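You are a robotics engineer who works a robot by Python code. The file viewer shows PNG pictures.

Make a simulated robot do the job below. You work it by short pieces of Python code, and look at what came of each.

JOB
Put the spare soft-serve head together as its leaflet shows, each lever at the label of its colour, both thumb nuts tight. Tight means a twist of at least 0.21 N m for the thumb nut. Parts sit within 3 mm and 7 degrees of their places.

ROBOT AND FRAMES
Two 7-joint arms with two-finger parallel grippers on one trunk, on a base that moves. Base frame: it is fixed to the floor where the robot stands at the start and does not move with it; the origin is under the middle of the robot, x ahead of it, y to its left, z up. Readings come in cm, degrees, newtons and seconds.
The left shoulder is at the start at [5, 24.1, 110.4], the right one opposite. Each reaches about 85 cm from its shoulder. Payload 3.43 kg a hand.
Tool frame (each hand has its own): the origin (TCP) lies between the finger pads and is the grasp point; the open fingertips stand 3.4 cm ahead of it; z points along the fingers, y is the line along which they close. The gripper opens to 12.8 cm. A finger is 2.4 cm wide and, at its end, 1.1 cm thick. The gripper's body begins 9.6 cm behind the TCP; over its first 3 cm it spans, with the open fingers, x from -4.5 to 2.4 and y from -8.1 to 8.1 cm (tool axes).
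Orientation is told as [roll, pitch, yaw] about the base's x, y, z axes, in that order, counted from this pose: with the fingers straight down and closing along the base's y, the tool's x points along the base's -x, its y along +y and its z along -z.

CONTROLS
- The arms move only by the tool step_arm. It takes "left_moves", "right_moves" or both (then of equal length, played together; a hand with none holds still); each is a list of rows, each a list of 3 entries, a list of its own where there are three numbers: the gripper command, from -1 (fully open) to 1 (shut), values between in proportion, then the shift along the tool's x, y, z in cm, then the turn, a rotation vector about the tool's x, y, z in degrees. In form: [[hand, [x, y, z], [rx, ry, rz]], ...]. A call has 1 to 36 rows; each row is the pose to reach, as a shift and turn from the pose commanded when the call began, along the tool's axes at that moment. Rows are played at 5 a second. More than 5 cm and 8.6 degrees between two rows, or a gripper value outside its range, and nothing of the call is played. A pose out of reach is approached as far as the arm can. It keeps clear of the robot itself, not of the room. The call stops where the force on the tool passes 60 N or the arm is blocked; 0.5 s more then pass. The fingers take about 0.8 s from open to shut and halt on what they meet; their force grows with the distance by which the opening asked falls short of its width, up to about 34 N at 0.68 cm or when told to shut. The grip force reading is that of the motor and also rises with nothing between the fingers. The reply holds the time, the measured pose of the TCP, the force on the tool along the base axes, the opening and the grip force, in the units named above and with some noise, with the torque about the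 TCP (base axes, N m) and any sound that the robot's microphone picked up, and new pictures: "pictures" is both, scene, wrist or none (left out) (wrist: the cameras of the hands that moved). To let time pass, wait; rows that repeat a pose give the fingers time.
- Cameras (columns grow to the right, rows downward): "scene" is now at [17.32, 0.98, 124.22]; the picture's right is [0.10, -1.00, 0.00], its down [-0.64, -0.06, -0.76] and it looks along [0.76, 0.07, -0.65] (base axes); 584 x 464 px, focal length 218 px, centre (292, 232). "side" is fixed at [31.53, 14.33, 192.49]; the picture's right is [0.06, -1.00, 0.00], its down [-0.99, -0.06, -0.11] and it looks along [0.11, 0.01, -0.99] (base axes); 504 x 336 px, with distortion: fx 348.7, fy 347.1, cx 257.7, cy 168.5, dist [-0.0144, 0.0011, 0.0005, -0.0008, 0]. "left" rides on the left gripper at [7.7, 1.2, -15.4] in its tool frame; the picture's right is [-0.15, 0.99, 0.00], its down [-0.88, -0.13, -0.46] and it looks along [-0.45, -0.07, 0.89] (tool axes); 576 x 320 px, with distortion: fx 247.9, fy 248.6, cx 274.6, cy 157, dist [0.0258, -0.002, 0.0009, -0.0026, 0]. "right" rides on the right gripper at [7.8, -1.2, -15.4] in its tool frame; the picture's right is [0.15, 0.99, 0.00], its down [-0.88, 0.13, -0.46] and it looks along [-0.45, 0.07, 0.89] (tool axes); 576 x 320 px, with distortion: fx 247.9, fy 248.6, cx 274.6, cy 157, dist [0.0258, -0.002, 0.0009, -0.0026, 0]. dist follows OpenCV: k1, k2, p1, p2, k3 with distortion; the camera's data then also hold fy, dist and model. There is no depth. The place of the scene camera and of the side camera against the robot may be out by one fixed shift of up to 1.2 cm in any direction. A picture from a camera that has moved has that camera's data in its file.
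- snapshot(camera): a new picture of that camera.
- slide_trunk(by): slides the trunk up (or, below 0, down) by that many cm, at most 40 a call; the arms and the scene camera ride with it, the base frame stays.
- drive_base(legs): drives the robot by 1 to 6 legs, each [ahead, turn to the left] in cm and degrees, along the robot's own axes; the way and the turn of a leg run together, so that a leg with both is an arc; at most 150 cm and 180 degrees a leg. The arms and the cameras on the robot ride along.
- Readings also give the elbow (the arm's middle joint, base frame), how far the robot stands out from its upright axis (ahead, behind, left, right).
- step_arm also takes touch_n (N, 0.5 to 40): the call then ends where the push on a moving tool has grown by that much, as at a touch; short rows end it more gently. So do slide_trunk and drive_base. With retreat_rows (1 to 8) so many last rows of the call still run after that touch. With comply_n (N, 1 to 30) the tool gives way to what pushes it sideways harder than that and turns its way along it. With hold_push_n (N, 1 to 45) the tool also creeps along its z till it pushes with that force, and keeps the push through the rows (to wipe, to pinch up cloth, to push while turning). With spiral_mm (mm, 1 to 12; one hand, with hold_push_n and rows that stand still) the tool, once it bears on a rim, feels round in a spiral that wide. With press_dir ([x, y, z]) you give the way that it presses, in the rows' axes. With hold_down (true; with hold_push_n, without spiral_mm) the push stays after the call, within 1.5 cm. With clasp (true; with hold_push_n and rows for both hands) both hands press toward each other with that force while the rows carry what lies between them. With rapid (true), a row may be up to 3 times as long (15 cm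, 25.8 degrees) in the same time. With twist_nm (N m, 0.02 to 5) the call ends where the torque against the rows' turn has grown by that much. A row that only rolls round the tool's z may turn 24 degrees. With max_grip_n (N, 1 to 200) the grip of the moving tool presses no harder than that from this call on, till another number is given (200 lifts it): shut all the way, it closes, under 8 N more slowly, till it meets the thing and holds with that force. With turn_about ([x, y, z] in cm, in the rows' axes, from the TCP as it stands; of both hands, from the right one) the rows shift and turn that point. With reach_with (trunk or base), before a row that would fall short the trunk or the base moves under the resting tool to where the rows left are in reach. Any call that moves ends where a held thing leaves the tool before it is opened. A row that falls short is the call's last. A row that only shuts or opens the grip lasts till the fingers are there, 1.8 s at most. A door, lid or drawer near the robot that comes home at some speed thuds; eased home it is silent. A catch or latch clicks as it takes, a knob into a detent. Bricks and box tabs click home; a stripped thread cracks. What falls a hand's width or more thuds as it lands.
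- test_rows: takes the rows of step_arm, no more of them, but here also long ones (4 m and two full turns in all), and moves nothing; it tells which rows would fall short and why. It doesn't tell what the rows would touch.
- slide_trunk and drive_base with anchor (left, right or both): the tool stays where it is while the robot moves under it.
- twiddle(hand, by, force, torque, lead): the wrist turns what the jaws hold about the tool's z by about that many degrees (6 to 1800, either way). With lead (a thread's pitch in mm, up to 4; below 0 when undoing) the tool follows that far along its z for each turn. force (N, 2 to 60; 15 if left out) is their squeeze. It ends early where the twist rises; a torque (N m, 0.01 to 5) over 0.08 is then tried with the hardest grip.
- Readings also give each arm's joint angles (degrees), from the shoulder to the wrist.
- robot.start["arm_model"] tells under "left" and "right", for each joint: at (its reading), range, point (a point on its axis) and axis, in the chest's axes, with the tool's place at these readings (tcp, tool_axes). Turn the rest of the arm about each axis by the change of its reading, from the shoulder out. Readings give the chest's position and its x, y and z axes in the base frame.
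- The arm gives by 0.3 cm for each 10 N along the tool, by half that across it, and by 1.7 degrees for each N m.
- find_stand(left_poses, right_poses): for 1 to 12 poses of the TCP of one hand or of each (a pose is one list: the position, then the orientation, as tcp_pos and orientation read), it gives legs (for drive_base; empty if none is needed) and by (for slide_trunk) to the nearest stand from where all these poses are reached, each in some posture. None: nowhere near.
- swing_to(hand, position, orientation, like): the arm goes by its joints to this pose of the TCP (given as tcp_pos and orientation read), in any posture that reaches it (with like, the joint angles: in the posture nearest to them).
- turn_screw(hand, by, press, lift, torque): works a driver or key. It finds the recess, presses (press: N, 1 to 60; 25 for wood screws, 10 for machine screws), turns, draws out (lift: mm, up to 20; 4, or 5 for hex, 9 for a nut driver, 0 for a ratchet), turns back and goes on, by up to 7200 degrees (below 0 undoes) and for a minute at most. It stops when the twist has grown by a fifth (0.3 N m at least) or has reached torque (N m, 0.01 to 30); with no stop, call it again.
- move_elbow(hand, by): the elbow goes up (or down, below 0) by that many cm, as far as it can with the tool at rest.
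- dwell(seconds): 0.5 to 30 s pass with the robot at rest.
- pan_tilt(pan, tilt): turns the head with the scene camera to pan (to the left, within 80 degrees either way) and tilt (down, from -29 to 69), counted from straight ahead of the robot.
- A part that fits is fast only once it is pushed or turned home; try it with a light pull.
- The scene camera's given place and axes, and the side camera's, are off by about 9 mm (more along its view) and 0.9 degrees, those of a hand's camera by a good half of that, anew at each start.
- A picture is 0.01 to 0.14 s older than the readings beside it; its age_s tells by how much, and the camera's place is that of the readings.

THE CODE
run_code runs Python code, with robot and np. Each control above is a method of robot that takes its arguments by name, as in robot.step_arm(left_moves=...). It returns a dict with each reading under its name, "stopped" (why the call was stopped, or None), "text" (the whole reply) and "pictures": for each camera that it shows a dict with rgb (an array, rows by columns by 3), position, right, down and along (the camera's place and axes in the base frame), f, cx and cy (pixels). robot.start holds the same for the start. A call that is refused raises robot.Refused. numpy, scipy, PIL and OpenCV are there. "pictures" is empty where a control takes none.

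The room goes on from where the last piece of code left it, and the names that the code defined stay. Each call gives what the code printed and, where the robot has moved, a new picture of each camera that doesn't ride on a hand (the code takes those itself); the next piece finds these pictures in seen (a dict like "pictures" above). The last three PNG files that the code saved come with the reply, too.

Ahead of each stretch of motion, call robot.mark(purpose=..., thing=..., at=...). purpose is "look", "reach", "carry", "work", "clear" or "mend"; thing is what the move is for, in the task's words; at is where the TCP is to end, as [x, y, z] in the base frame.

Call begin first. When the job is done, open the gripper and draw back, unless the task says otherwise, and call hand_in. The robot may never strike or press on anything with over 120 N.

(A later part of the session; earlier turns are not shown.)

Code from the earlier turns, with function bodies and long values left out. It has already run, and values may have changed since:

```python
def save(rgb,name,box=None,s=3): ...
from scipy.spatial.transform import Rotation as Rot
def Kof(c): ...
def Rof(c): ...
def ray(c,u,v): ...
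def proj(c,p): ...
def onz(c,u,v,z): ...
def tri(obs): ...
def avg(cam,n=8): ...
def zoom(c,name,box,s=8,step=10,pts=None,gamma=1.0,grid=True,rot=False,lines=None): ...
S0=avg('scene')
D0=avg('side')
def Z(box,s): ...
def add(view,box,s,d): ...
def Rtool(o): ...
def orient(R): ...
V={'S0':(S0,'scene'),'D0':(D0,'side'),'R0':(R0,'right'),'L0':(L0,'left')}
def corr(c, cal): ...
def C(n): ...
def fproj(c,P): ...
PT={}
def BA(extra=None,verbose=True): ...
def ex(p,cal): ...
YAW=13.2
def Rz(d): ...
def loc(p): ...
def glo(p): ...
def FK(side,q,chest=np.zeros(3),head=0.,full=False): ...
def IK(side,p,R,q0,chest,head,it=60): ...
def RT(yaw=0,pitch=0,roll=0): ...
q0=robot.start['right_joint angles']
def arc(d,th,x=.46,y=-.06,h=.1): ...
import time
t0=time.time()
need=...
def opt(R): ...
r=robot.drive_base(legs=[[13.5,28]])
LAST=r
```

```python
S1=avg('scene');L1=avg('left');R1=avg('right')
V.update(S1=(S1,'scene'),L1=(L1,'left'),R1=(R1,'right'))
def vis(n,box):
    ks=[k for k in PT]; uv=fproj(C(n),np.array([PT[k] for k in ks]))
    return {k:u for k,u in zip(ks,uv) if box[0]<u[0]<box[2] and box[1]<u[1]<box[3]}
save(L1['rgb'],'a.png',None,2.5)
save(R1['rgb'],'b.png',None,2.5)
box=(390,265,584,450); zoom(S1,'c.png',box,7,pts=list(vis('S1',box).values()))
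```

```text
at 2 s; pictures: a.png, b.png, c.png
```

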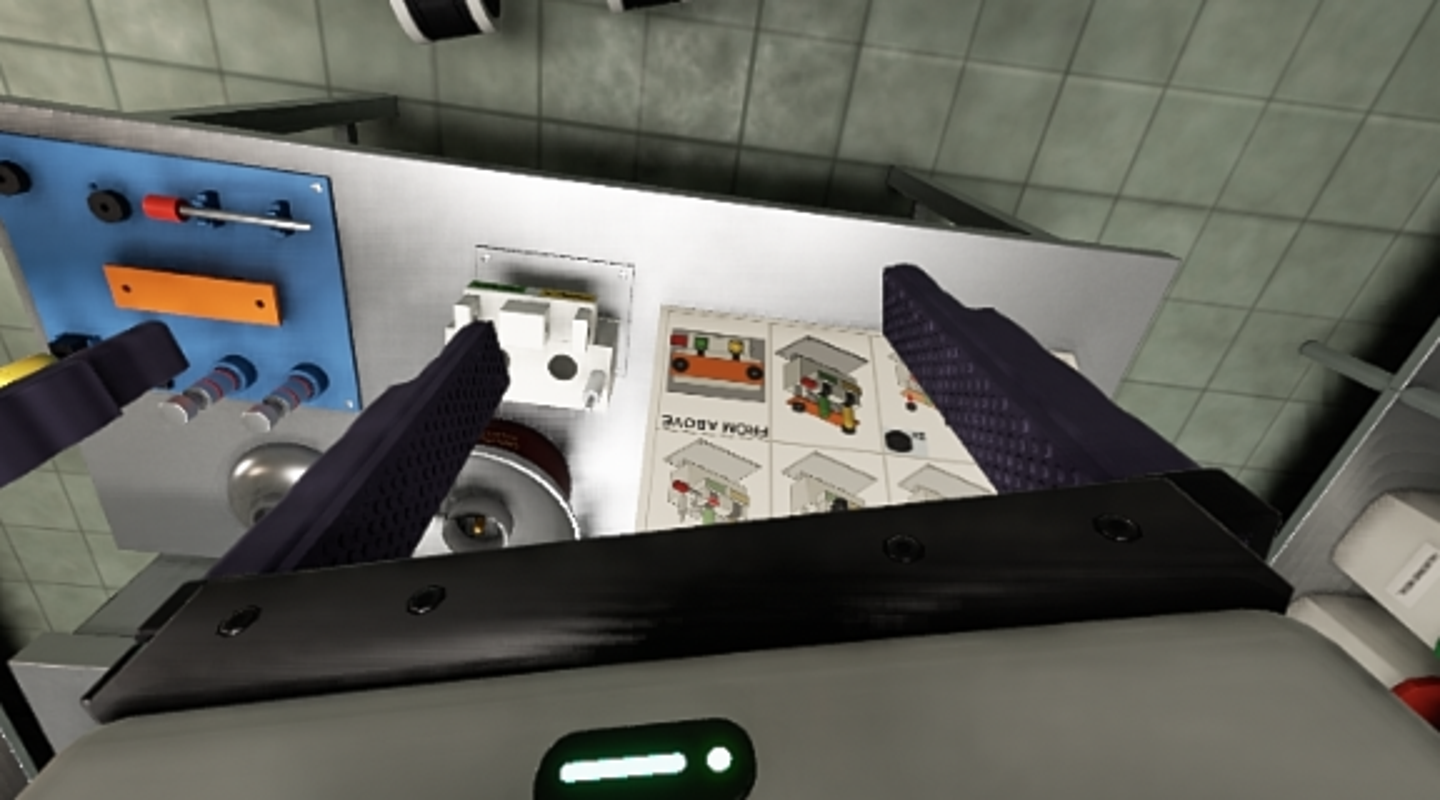

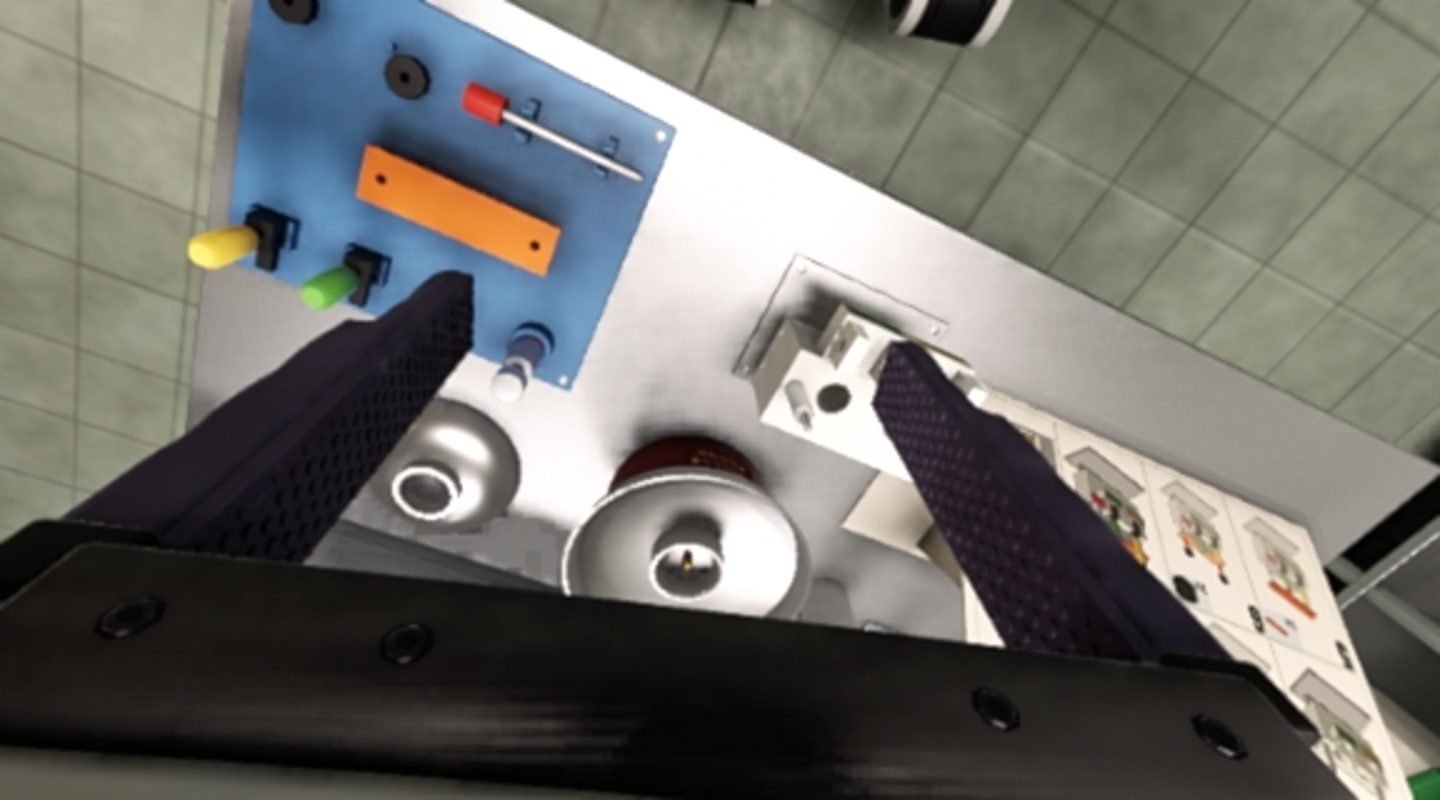

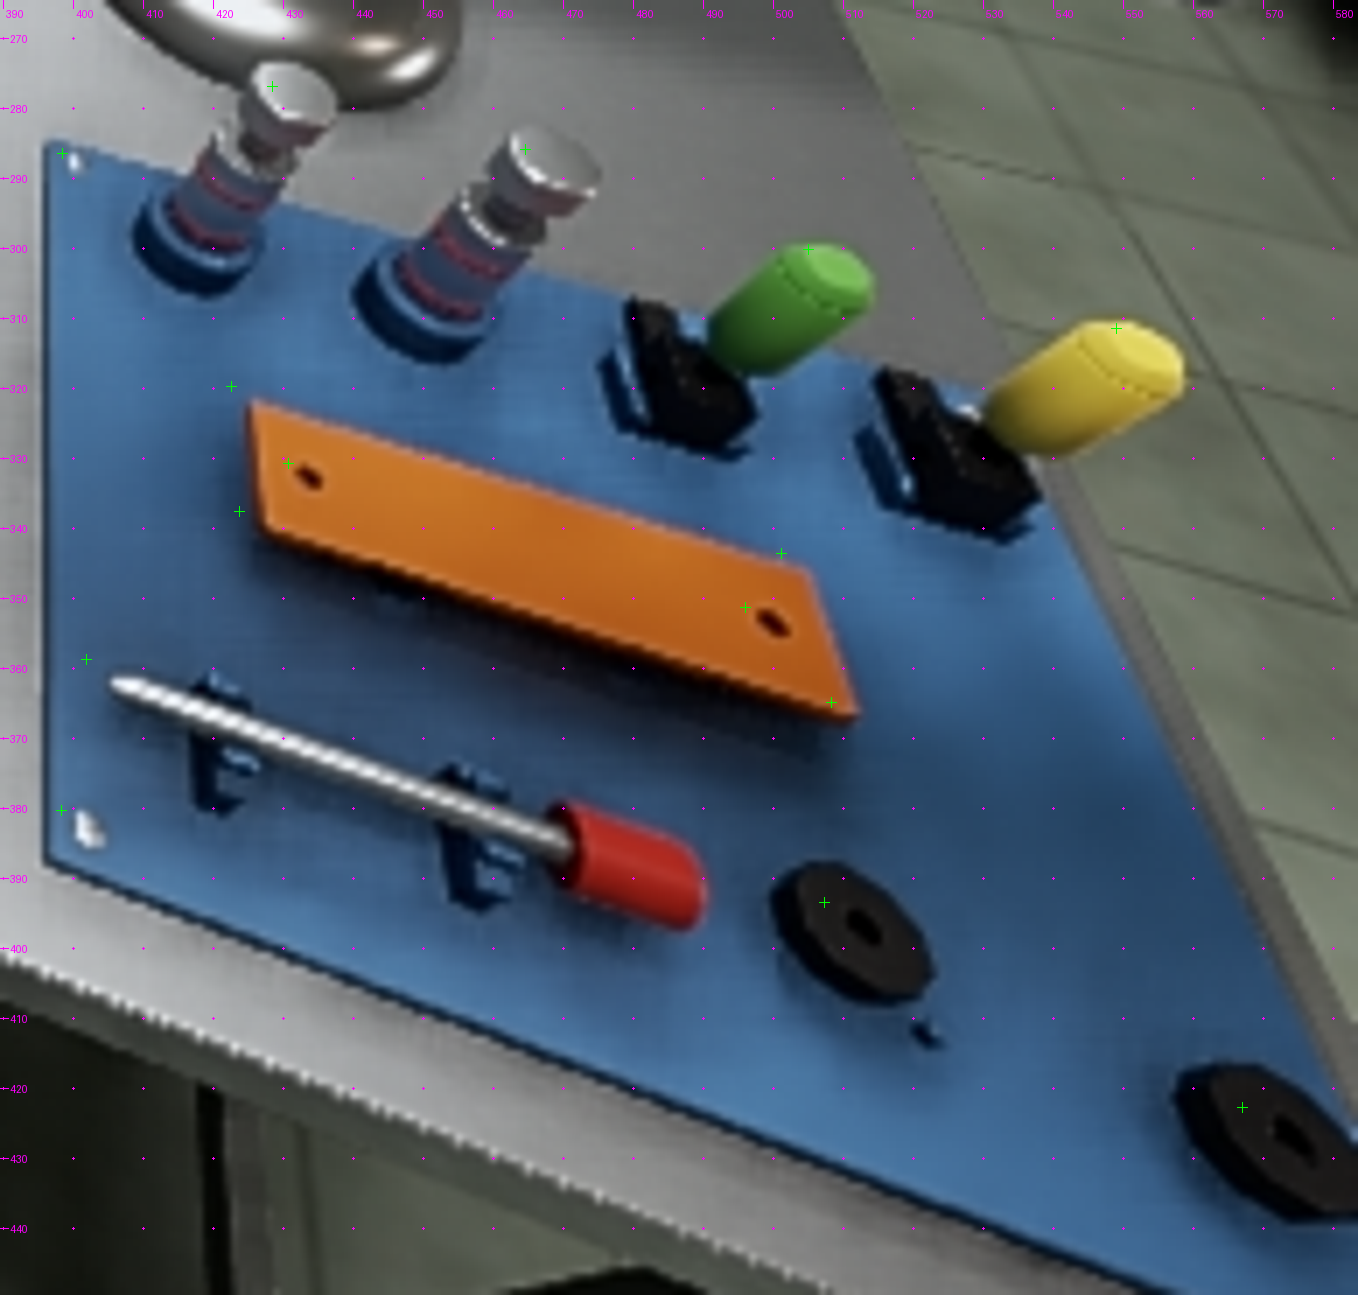

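```python
add('S1',(390,265),7,dict(tFL=(89,829),tBL=(74,161),hL=(309,477),hR=(773,623),pBL=(251,399),pBR=(806,568),pFR=(860,713),pFL=(266,526),n1=(864,927),n2=(1293,1135),pin=(110,683),p1=(293,93),p2=(555,163)))
box=(262,252,356,346); zoom(S1,'a.png',box,13,gamma=1.6)
box=(70,0,280,170); zoom(R1,'b.png',box,7)
box=(285,92,400,200); zoom(R1,'c.png',box,11,gamma=2)
```

```text
at 2 s; pictures: a.png, b.png, c.png
```

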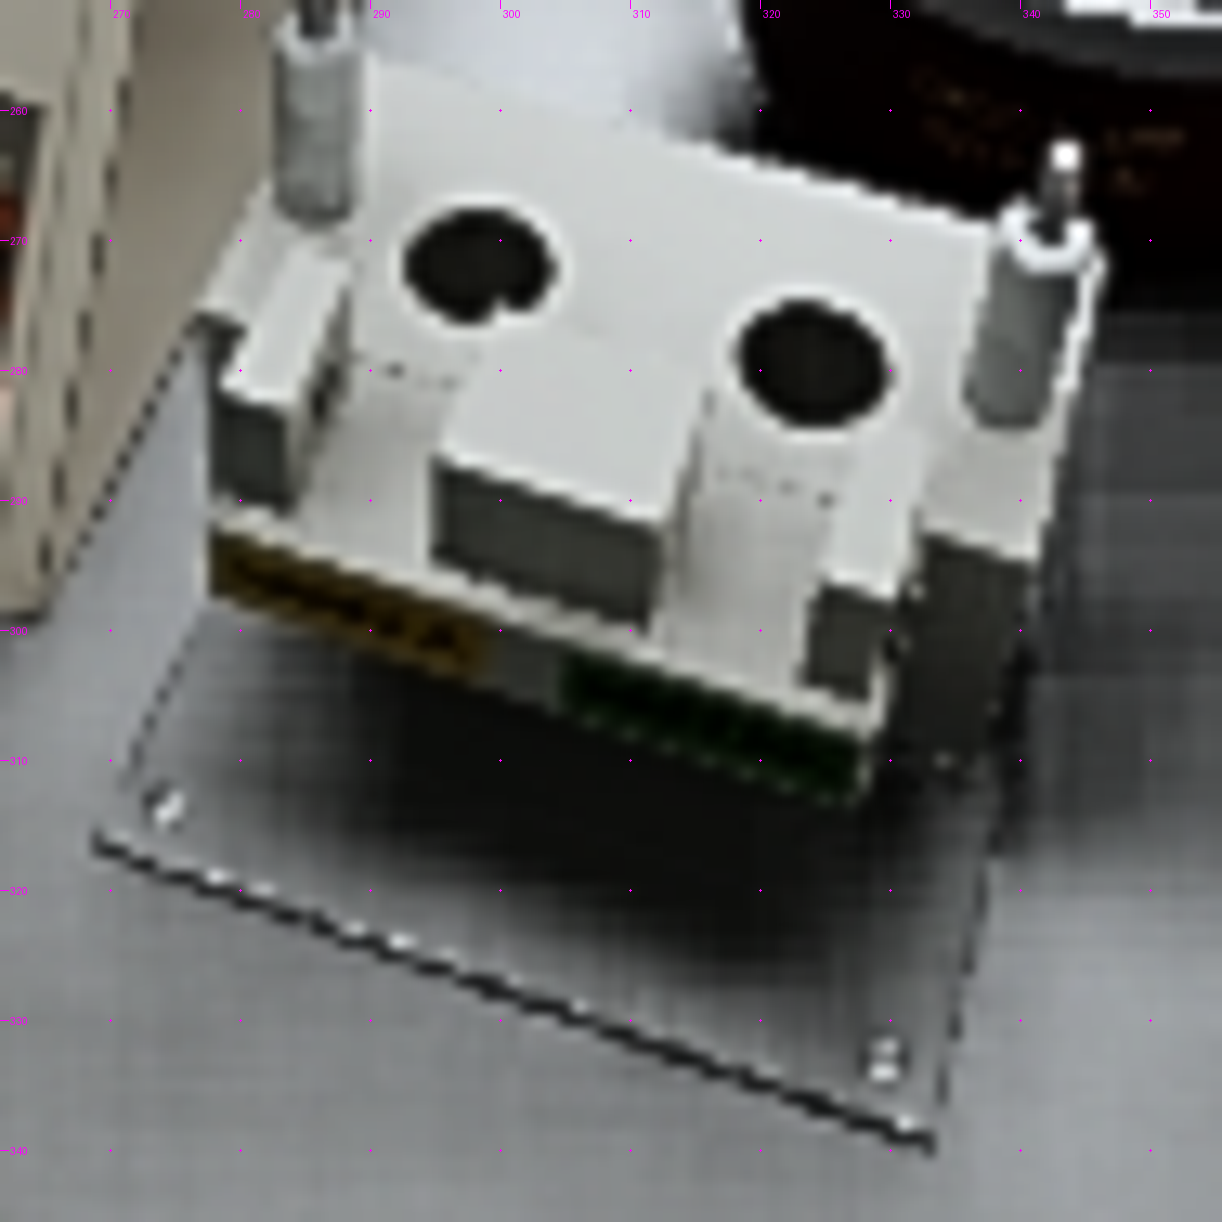

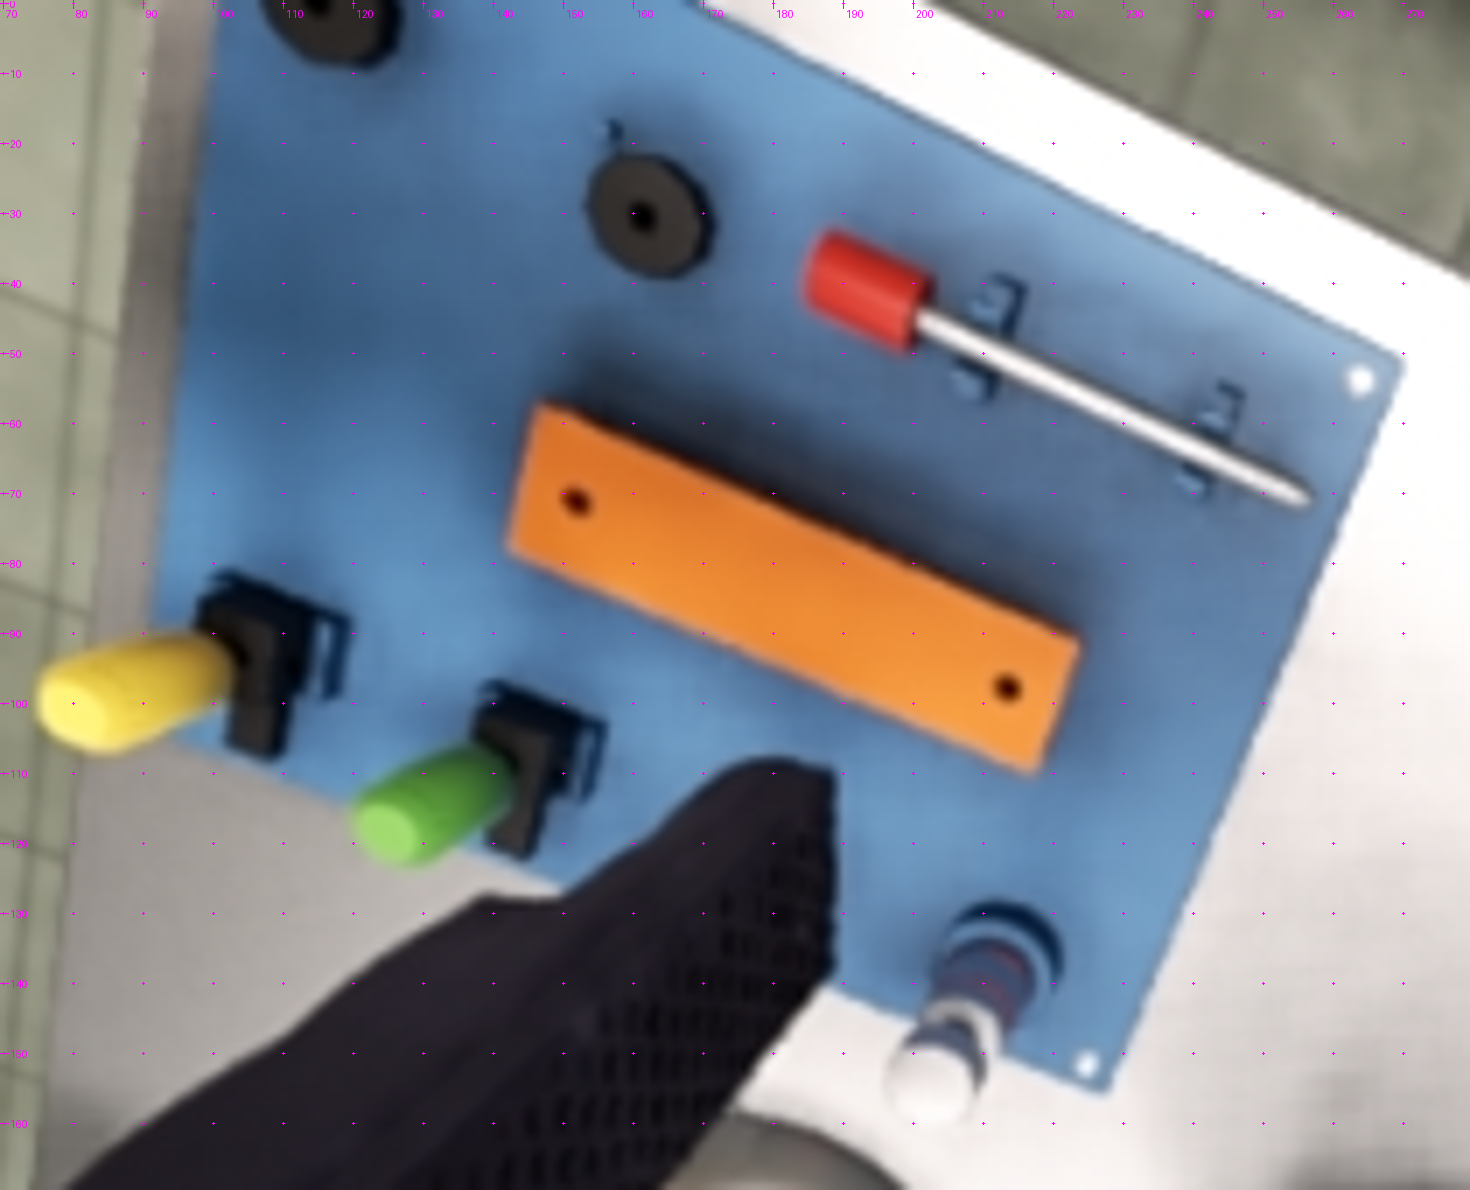

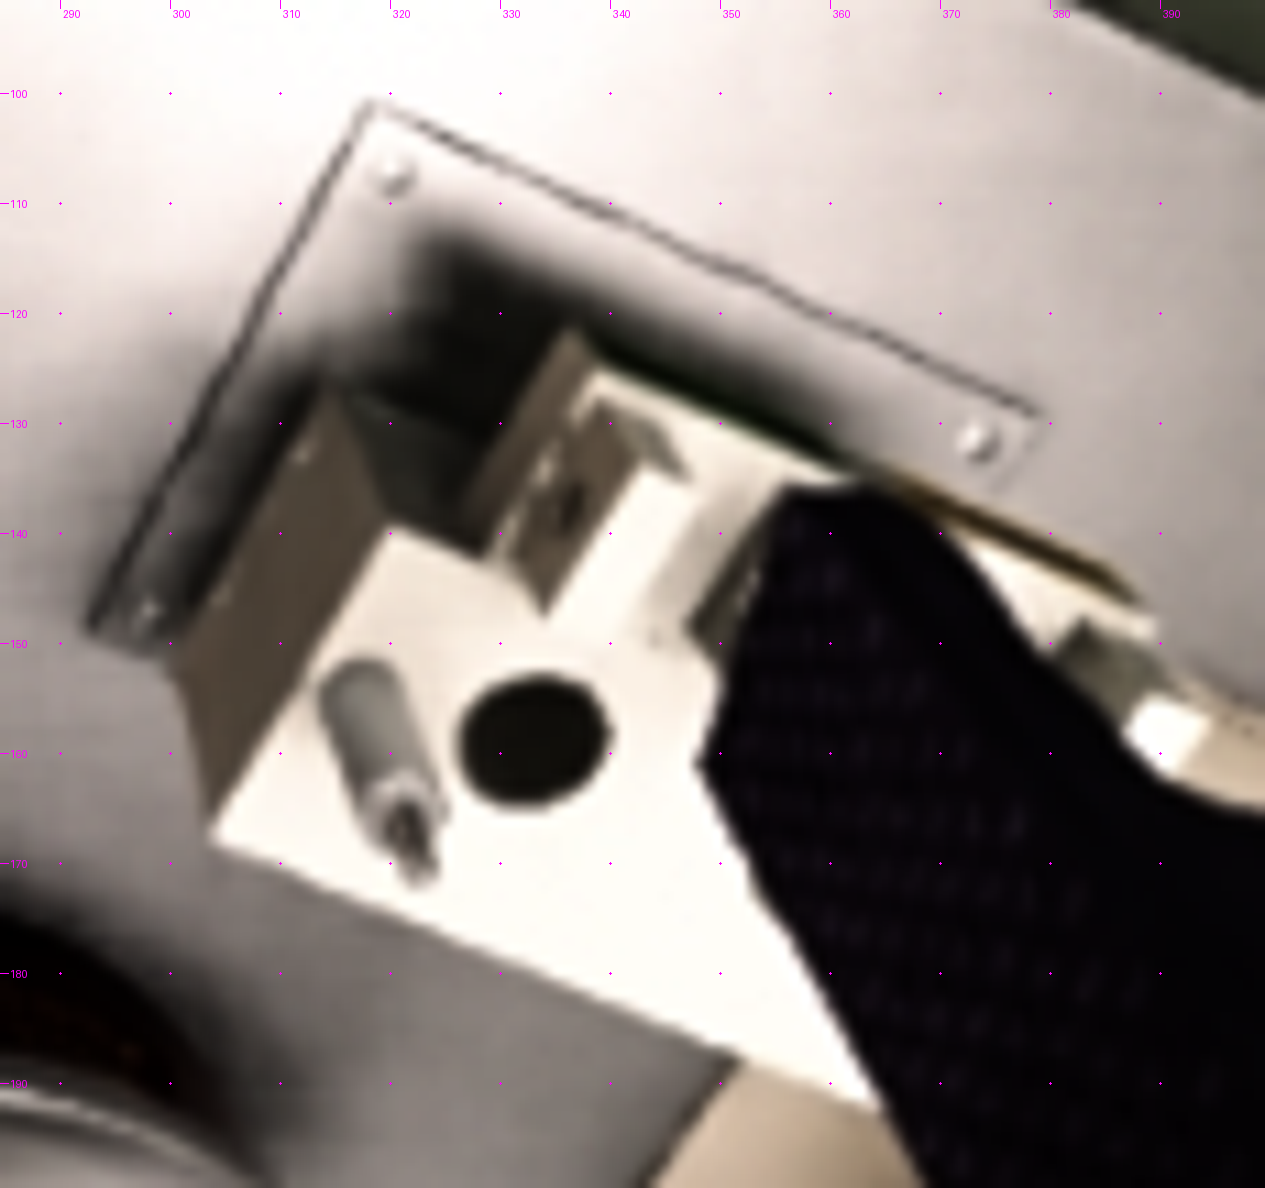

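```python
box=(0,55,155,180); zoom(L1,'a.png',box,9)
box=(170,90,262,175); zoom(L1,'b.png',box,13,gamma=2.5)
box=(255,115,385,220); zoom(L1,'c.png',box,10,grid=False,rot=True)
```

```text
at 2 s; pictures: a.png, b.png, c.png
```

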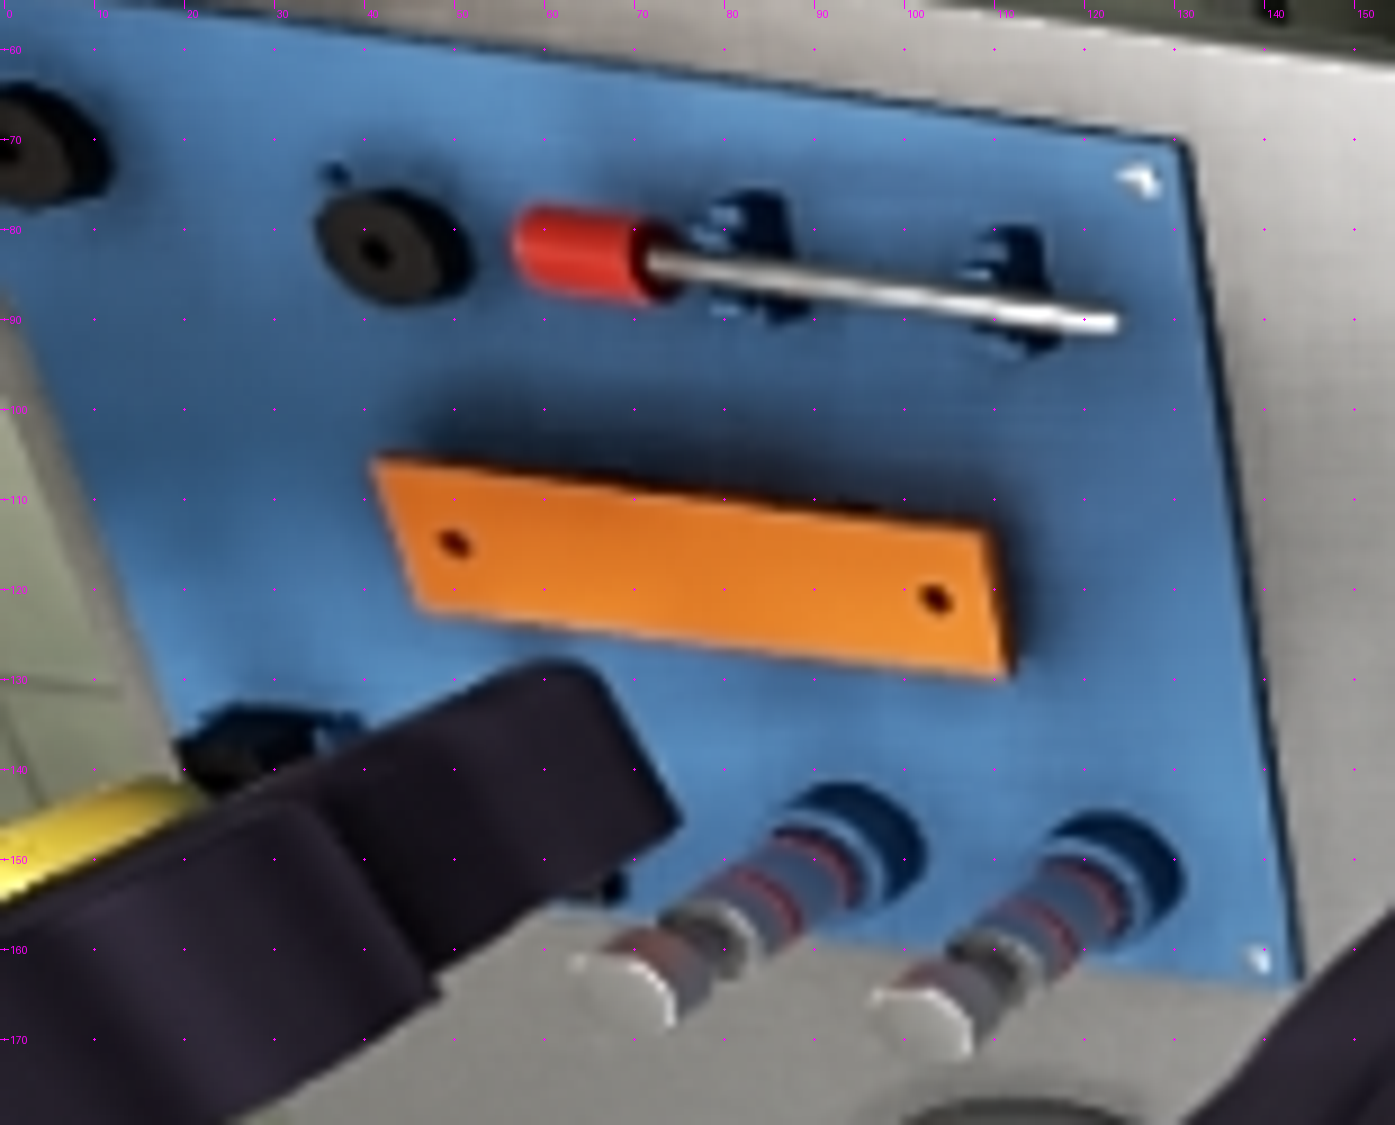

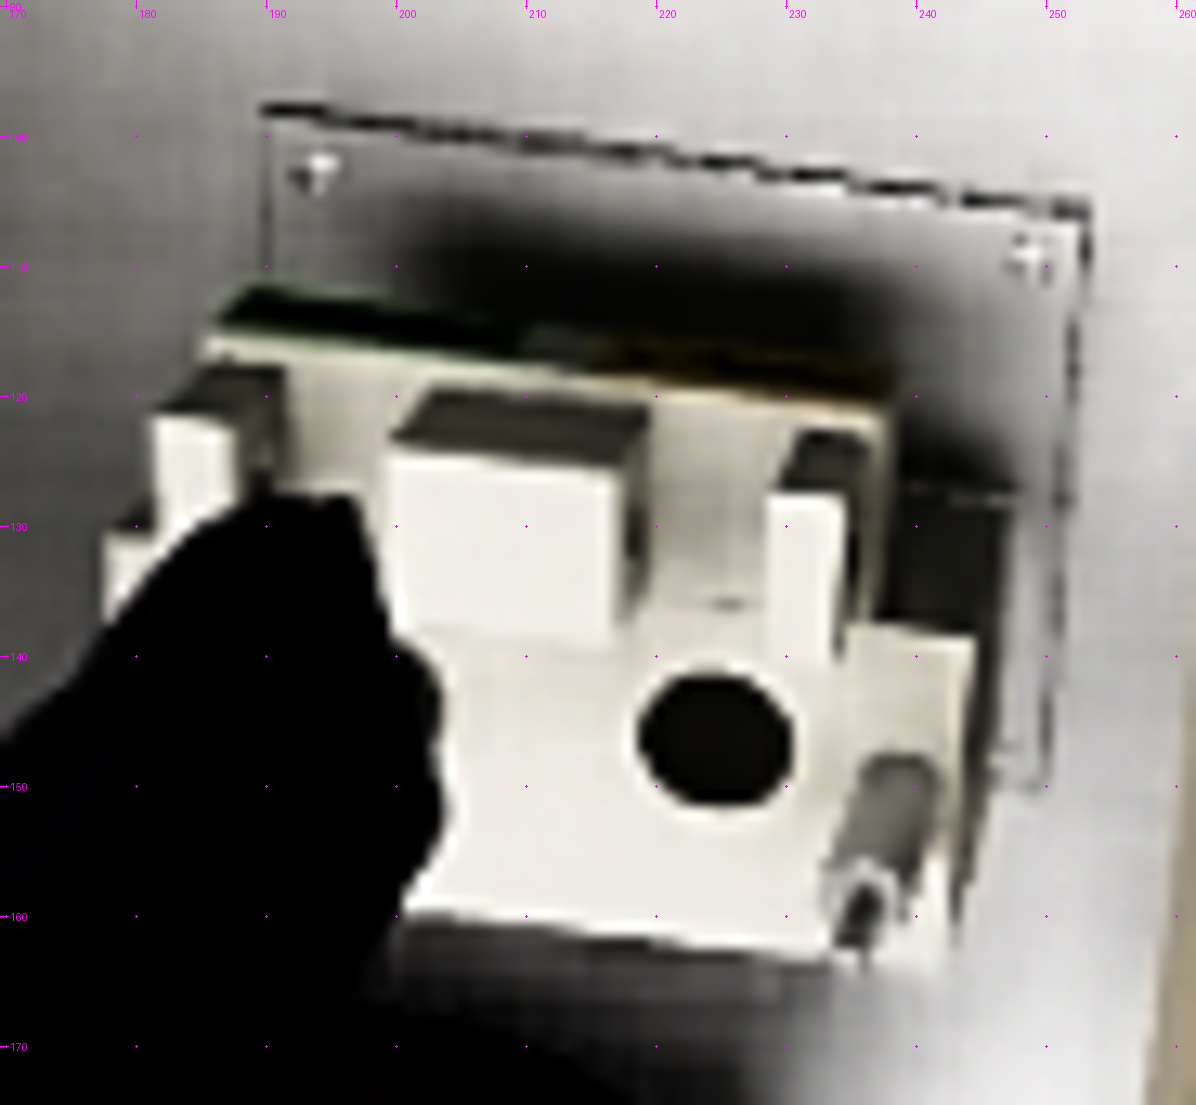

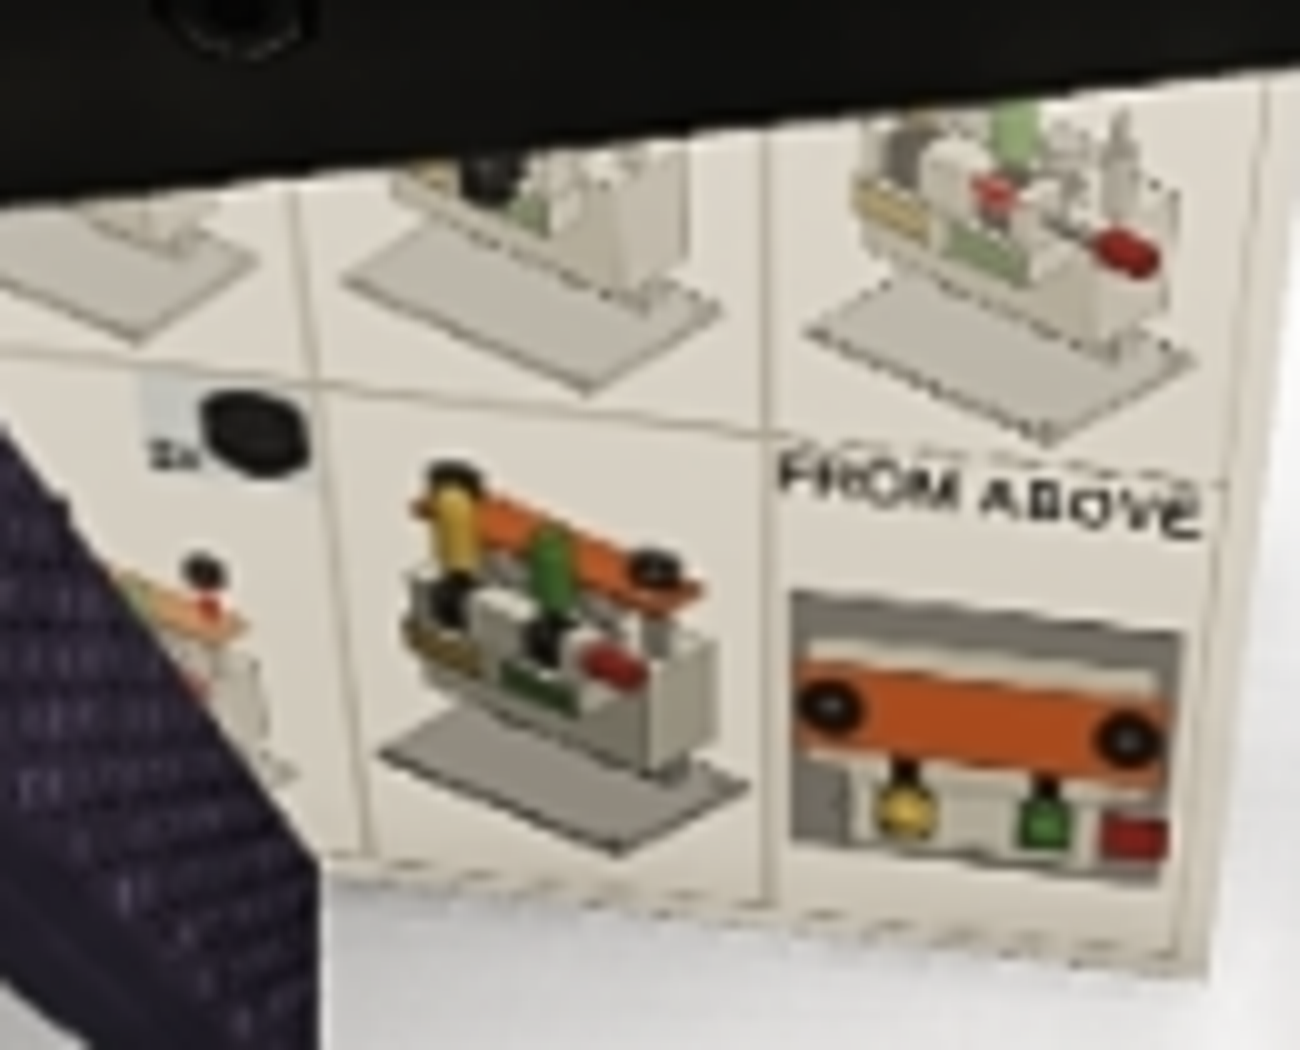

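```python
add('S1',(262,252),13,dict(bsL=(165,807),bsR=(884,1060),boL=(480,266),boR=(814,364),sR=(1066,155),poR=(1047,236),poL=(318,27),mFL=(436,453),mFR=(662,522),shL=(208,525),shR=(877,738),bFR=(1035,560),bFL=(194,310)))
add('R1',(70,0),7,dict(tFL=(1360,380),tBL=(1087,1064),hL=(1008,688),hR=(577,501),pFL=(1084,642),pBL=(1036,777),pBR=(505,550),pFR=(538,402),n1=(642,216),pin=(1311,499),p1=(931,1086),g2=(386,833),y2=(74,714),kn=(916,317)))
add('S1',(390,265),7,dict(g2=(836,269),y2=(1142,347),kn=(567,846)))
add('R1',(285,92),11,dict(bsR=(394,175),bsL=(978,440),boR=(536,740),poR=(402,812),sR=(421,877),bFR=(390,523),bBR=(207,840),shR=(596,366),holeR=(569,505)))
add('R0',(392,150),11,dict(holeR=(555,567)))
add('L1',(0,55),9,dict(tFL=(1139,180),tBL=(1259,958),hL=(936,599),hR=(455,543),pFL=(984,530),pBL=(1008,679),pBR=(418,611),pFR=(370,457),n1=(375,252),pin=(1120,322),p1=(921,1026),p2=(624,992),kn=(650,261)))
add('L1',(170,90),13,dict(bsR=(317,172),bsL=(1028,255),boL=(716,740),poL=(866,893),mFR=(385,447),mFL=(620,470),shR=(200,331),shL=(884,405),bFL=(977,636),bFR=(103,533)))
def ex(p,cal):
    r=[]
    for g in (['tFL','tFR','tBL'],['hL','hR','pBL','pBR','pFR','pFL'],['bsL','bsR'],['boL','boR','bBL','bBR','bFR','bFL'],['sL','sR'],['poL','poR'],['p1','p2'],['n1','n2'],['g2','y2']):
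        z=np.array([p[k][2] for k in g]); r+=list((z-z.mean())/.05)
    return r
s=BA(ex); print(s.cost)
```

```text
scene [-1.198  0.288  0.245 -0.638  1.066  0.007]
side [-0.408  0.204  0.652 -0.653 -0.17   0.695]
right [-0.023 -0.178  0.598 -0.204  0.429 -0.636]
left [-0.309  0.289 -0.895 -0.719 -0.075 -0.088]
bBL [54.983 32.546 87.311] [('S0', 1.4), ('D0', 0.3), ('R0', 0.5)]
bBR [58.083 19.464 87.293] [('S0', 0.2), ('D0', 0.3), ('R1', 0.3)]
bFL [49.002 31.27  87.275] [('S1', 0.7), ('L1', 0.5)]
bFR [52.064 18.049 87.293] [('S0', 0.0), ('D0', 0.1), ('L0', 0.3), ('S1', 0.1), ('R1', 0.0), ('L1', 0.3)]
boL [52.209 27.896 87.285] [('D0', 0.1), ('L0', 0.4), ('S1', 0.5), ('L1', 0.4)]
boR [53.453 22.457 87.295] [('D0', 0.3), ('L0', 0.0), ('S1', 0.3), ('R1', 0.3)]
bsL [46.166 30.245 76.837] [('S0', 0.6), ('D0', 0.3), ('L0', 0.2), ('R0', 0.3), ('S1', 0.2), ('R1', 0.8), ('L1', 0.2)]
bsR [49.159 17.71  76.829] [('S0', 0.9), ('D0', 0.1), ('L0', 0.9), ('R0', 0.7), ('S1', 0.2), ('R1', 0.4), ('L1', 0.4)]
g [69.958 -9.87  85.802] [('S0', 0.3), ('D0', 0.3)]
g2 [ 69.999 -10.158  85.492] [('R1', 0.1), ('S1', 0.2)]
hL [59.958 -0.416 79.11 ] [('S0', 0.5), ('D0', 0.1), ('R0', 0.3), ('L0', 0.6), ('S1', 0.1), ('R1', 0.0), ('L1', 0.1)]
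hR [ 62.59  -11.638  79.112] [('S0', 0.8), ('D0', 0.1), ('R0', 0.3), ('L0', 0.8), ('S1', 0.1), ('R1', 0.1), ('L1', 0.2)]
holeR [49.901 19.345 88.758] [('R1', 0.1), ('R0', 0.1)]
kn [53.387 -6.994 79.143] [('R1', 0.5), ('S1', 0.3), ('L1', 0.0)]
mFL [47.142 25.528 89.94 ] [('S0', 0.4), ('D0', 0.3), ('L0', 0.1), ('R0', 0.4), ('S1', 0.1), ('L1', 0.4)]
mFR [47.922 22.301 89.915] [('S0', 0.1), ('D0', 0.4), ('L0', 0.5), ('R0', 0.1), ('S1', 0.1), ('L1', 0.3)]
n1 [ 55.633 -13.278  78.776] [('S0', 0.8), ('D0', 0.3), ('R0', 0.4), ('S1', 0.3), ('R1', 0.1), ('L1', 0.3)]
n2 [ 56.13  -21.015  78.798] [('S0', 1.1), ('D0', 0.3), ('R0', 0.2), ('S1', 0.3)]
p1 [67.729  3.656 85.91 ] [('S0', 0.5), ('D0', 0.1), ('R0', 0.9), ('S1', 0.3), ('R1', 0.3), ('L1', 0.8)]
p2 [69.247 -3.136 85.932] [('S0', 1.0), ('D0', 0.3), ('S1', 0.4), ('L1', 0.4)]
pBL [61.607  1.431 79.12 ] [('S0', 0.2), ('D0', 0.0), ('R0', 0.2), ('L0', 0.7), ('S1', 0.1), ('R1', 0.3), ('L1', 0.2)]
pBR [ 64.899 -12.552  79.113] [('S0', 0.6), ('D0', 0.1), ('R0', 0.3), ('L0', 0.4), ('S1', 0.1), ('R1', 0.2), ('L1', 0.1)]
pFL [57.649  0.533 79.111] [('S0', 0.5), ('D0', 0.1), ('R0', 0.2), ('L0', 0.4), ('S1', 0.5), ('R1', 0.1), ('L1', 0.5)]
pFR [ 60.992 -13.425  79.12 ] [('S0', 0.7), ('D0', 0.1), ('R0', 0.6), ('L0', 0.8), ('S1', 0.7), ('R1', 0.2), ('L1', 0.4)]
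pin [51.03   3.31  79.033] [('S0', 0.7), ('D0', 0.5), ('R0', 0.4), ('L0', 0.4), ('S1', 0.3), ('R1', 0.7), ('L1', 0.3)]
poL [52.018 30.895 91.171] [('S0', 0.7), ('L0', 0.5), ('R0', 0.1), ('S1', 0.2), ('L1', 0.2)]
poR [54.565 19.644 91.194] [('S0', 0.1), ('L0', 0.3), ('S1', 0.2), ('R1', 0.3)]
sL [51.843 30.775 93.072] [('S0', 0.2), ('R0', 0.1)]
sR [54.543 19.632 93.059] [('S0', 0.2), ('L0', 0.2), ('S1', 0.3), ('R1', 0.3)]
shL [45.881 28.826 87.221] [('S0', 0.6), ('L0', 0.5), ('R0', 0.3), ('S1', 1.0), ('L1', 0.3)]
shR [48.283 18.81  87.142] [('S0', 0.1), ('L0', 0.2), ('R0', 0.2), ('S1', 0.2), ('R1', 0.2), ('L1', 0.6)]
tBL [69.376  7.649 77.105] [('S0', 0.3), ('D0', 0.4), ('R0', 0.3), ('L0', 0.4), ('S1', 0.3), ('R1', 0.1), ('L1', 0.3)]
tFL [48.052  2.605 77.1  ] [('S0', 0.6), ('D0', 0.2), ('R0', 0.4), ('L0', 0.7), ('S1', 0.3), ('R1', 0.2), ('L1', 0.2)]
tFR [ 54.246 -23.491  77.096] [('S0', 0.4), ('D0', 0.1), ('R0', 0.3)]
y [ 71.403 -16.582  86.021] [('S0', 0.3), ('D0', 0.4)]
y2 [ 71.611 -16.918  85.501] [('R1', 0.1), ('S1', 0.1)]
95.5748126293814
at 2 s; pictures: none, as the robot has not moved
```

```python
from scipy.spatial.transform import Slerp
O=np.array([*((PT['boL']+PT['boR'])/2)[:2],0])
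def pose(side,r=None):
    r=r or LAST; return np.array(r[side+'_tcp_pos'],float),Rtool(r[side+'_orientation'])
def lpose(side,r=None):
    p,R=pose(side,r); return loc(p),orient(Rz(-YAW)@R)
def G(w): return float(np.clip(1-2*w/12.8,-1,1))   # opening (cm) -> command
GRIP={'left':-1.,'right':-1.}
def path(side,wps,step=3.,astep=6.,n=None,rnd=1.5,ease=True,start=None):
    """wps: list of (local pos, R(base) or None, grip or None); returns absolute poses"""
    p0,R0=start or pose(side); P_=[p0];R_=[R0];g=[GRIP[side]]
    for p,R,gr in wps:
        P_.append(glo(p));R_.append(R_[-1] if R is None else R);g.append(g[-1] if gr is None else gr)
    P_=np.array(P_); rr=Rot.from_matrix(np.array(R_))
    seg=[max(np.linalg.norm(P_[i+1]-P_[i])/step,np.degrees((rr[i].inv()*rr[i+1]).magnitude())/astep,1e-3) for i in range(len(wps))]
    S=np.r_[0,np.cumsum(seg)]; L=S[-1]
    n=n or int(np.ceil(L))+(2 if ease and L>1.5 else 0)
    t=np.arange(1,n+1)/n
    if ease and n>3:
        tt=np.linspace(0,1,400); a=min(.5,2./n); v=np.minimum(1,np.minimum(tt,1-tt)/a+.05); c=np.cumsum(v); c=(c-c[0])/(c[-1]-c[0]); t=np.interp(t,tt,c)
    s=np.clip(t*L,0,L); sl=Slerp(S,rr); out=[]
    for si in s:
        w=min(rnd/step,si,L-si); ss=si+np.linspace(-w,w,9)
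        p=np.array([np.interp(ss,S,P_[:,k]).mean() for k in range(3)])
        out.append((p,sl(si).as_matrix(),float(np.interp(si,S,g))))
    return out
def torows(side,ab,start=None):
    p0,R0=start or pose(side)
    return [[float(g),(R0.T@(p-p0)).round(4).tolist(),np.degrees(Rot.from_matrix(R0.T@R).as_rotvec()).round(3).tolist()] for p,R,g in ab]
def rep(r,sides=('right',)):
    for s in sides:
        p,o=lpose(s,r); print(s,'t',r['clock'],'pos',p.round(2),'ori',o.round(1),'F',(np.array(r[s+'_ft_force'])@Rz(YAW)).round(1),'T',(np.array(r[s+'_torque'])@Rz(YAW)).round(2),'open',r[s+'_opening'],'grip',r[s+'_grip_force'],'q',np.round(r[s+'_joint angles']))
    std=set(robot.start)
    ex_={k:v for k,v in r.items() if k not in std}
    if r['stopped'] or ex_: print('STOPPED:',r['stopped'],ex_)
def play(side,rows,**kw):
    global LAST
    r=robot.step_arm(**{side+'_moves':rows},**kw); LAST=r; GRIP[side]=rows[-1][0]; rep(r,(side,)); return r
def go(wps,side='right',step=3.,astep=6.,rnd=1.5,n=None,hold=0,ease=True,start=None,**kw):
    ab=path(side,wps,step,astep,n,rnd,ease,start); ab+= [ab[-1]]*hold
    return play(side,torows(side,ab,start),**kw)
def handcam(side,p,R):
    c0=C('R1' if side=='right' else 'L1'); p1,Ra=POSE1[side]; M=R@Ra.T
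    c=dict(c0); c['position']=p+M@(c0['position']-p1)
    for k in('right','down','along'): c[k]=M@c0[k]
    return c
POSE1={s:pose(s) for s in('left','right')}
chest=np.array(LAST['chest position'])
for cam,yw,pt in [((-21,29,101),-25,-40),((-21,31,101),-30,-40),((-19,32,101),-35,-35)]:
    R=RT(yw,pt); p=glo(cam)-R@np.array([7.7,1.2,-15.4])
    q,e,m=IK('left',p,R,LAST['left_joint angles'],chest,28.5,80)
    c=handcam('left',p,R)
    print(loc(p),q.round(0),e,m,loc(FK('left',q,chest,28.5,True)[2][3]),fproj(c,glo([[0,0,89],[-4,-16,88.7],[0,6,97],[-6,6,86]])).round(0).tolist())
print([robot.snapshot(camera='right')['pictures']['right']['position'] for i in range(3)])
print({k:loc(PT[k]).round(2) for k in('p1','p2','g2','y2','holeR','kn','pin')})
```

```text
[-7.19  21.236 94.152] [ 83.  80. -78. 130.  84. -55.  13.] 1.5888218580782548e-14 13.534277405023346 [-46.477  43.34  109.856] [[173.0, 175.0], [83.0, 192.0], [202.0, 226.0], [165.0, 126.0]]
[-7.919 22.062 94.152] [ 82.  82. -78. 128.  91. -54.   1.] 0.0 15.687757141383429 [-47.758  43.283 109.954] [[188.0, 179.0], [109.0, 196.0], [214.0, 227.0], [177.0, 135.0]]
[-7.286 22.333 92.802] [ 82.  77. -77. 123.  94. -60.  -6.] 3.8263897345803626e-14 21.074259323310628 [-45.245  43.34  109.564] [[197.0, 199.0], [124.0, 218.0], [220.0, 249.0], [183.0, 155.0]]
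[array([ 43.49,   1.44, 127.16]), array([ 43.49,   1.44, 127.16]), array([ 43.49,   1.44, 127.16])]
{'p1': array([  9.59, -24.35,  85.91]), 'p2': array([  9.52, -31.31,  85.93]), 'g2': array([  8.65, -38.32,  85.49]), 'y2': array([  8.67, -45.27,  85.5 ]), 'holeR': array([-4.18, -5.01, 88.76]), 'kn': array([ -6.8 , -31.45,  79.14]), 'pin': array([ -6.75, -20.88,  79.03])}
at 2 s; pictures: none, as the robot has not moved
```

```python
RL=RT(-14,-42); pL=loc(glo((-21,29,101))-RL@np.array([7.7,1.2,-15.4]))
abR=path('right',[((9.55,-24.35,93),RT(0),G(5.0))],n=13)
abL=path('left',[(pL,RL,G(0.4))],n=13)
rowsR=torows('right',abR); rowsL=torows('left',abL)
t=robot.test_rows(left_moves=rowsL,right_moves=rowsR); print(t['text'])
```

```text
every row is in reach
at 2 s; pictures: scene, side
```

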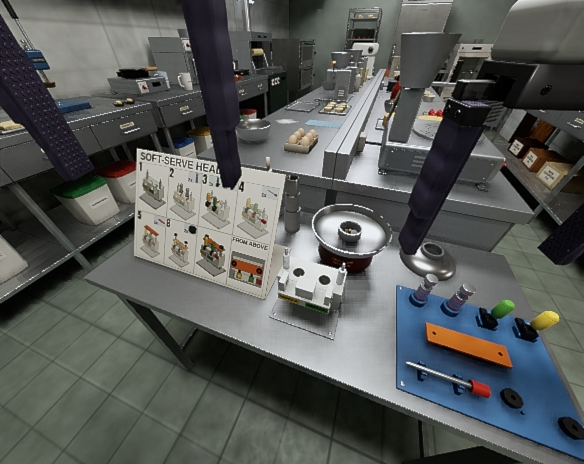

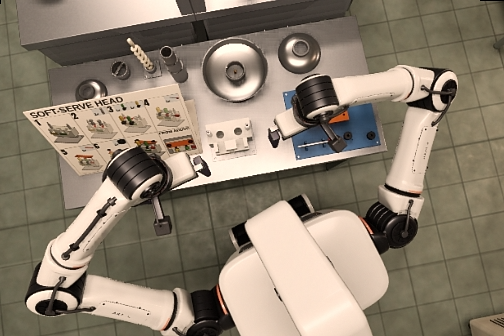

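```python
def mark(purpose,thing,p): robot.mark(purpose=purpose,thing=thing,at=glo(p).round(1).tolist())
mark("reach","first piston",(9.55,-24.35,88.2))
r=robot.step_arm(left_moves=rowsL,right_moves=rowsR); LAST=r; GRIP.update(left=rowsL[-1][0],right=rowsR[-1][0]); rep(r,('left','right')); print(r['chest position'],r['robot x, y, heading'])
VP={}
def view(name,cam,n=6):
    c=avg(cam,n); V[name]=(c,cam); VP[name]=LAST; return c
R2=view('R2','right'); L2=view('L2','left'); S2=view('S2','scene')
save(R2['rgb'],'a.png',None,2.5); save(L2['rgb'],'b.png',None,2.5)
```

```text
left t 5.7 pos [-5.78 23.91 94.48] ori [  0.1 -42.2 -14.1] F [-0.8  0.2 -0.2] T [ 0.   -0.04 -0.02] open 0.45 grip 0.0 q [100.  80. -97. 131.  75. -52.  27.]
right t 5.7 pos [  9.51 -24.43  92.97] ori [ 0.2 -0.3  0.3] F [ 0.1 -0.9  0. ] T [-0.   -0.02 -0.01] open 5.02 grip 0.1 q [ 103.   49.  -96.   96.  -82.   92. -119.]
STOPPED: None {"left joints allow a turn about the tool's z of": [200.0, -140.0], "right joints allow a turn about the tool's z of": [290.0, -50.0]}
[12.6, 3.15, 110.34] [12.62, 3.42, 28.5]
at 6 s; pictures: scene, side, a.png, b.png
```

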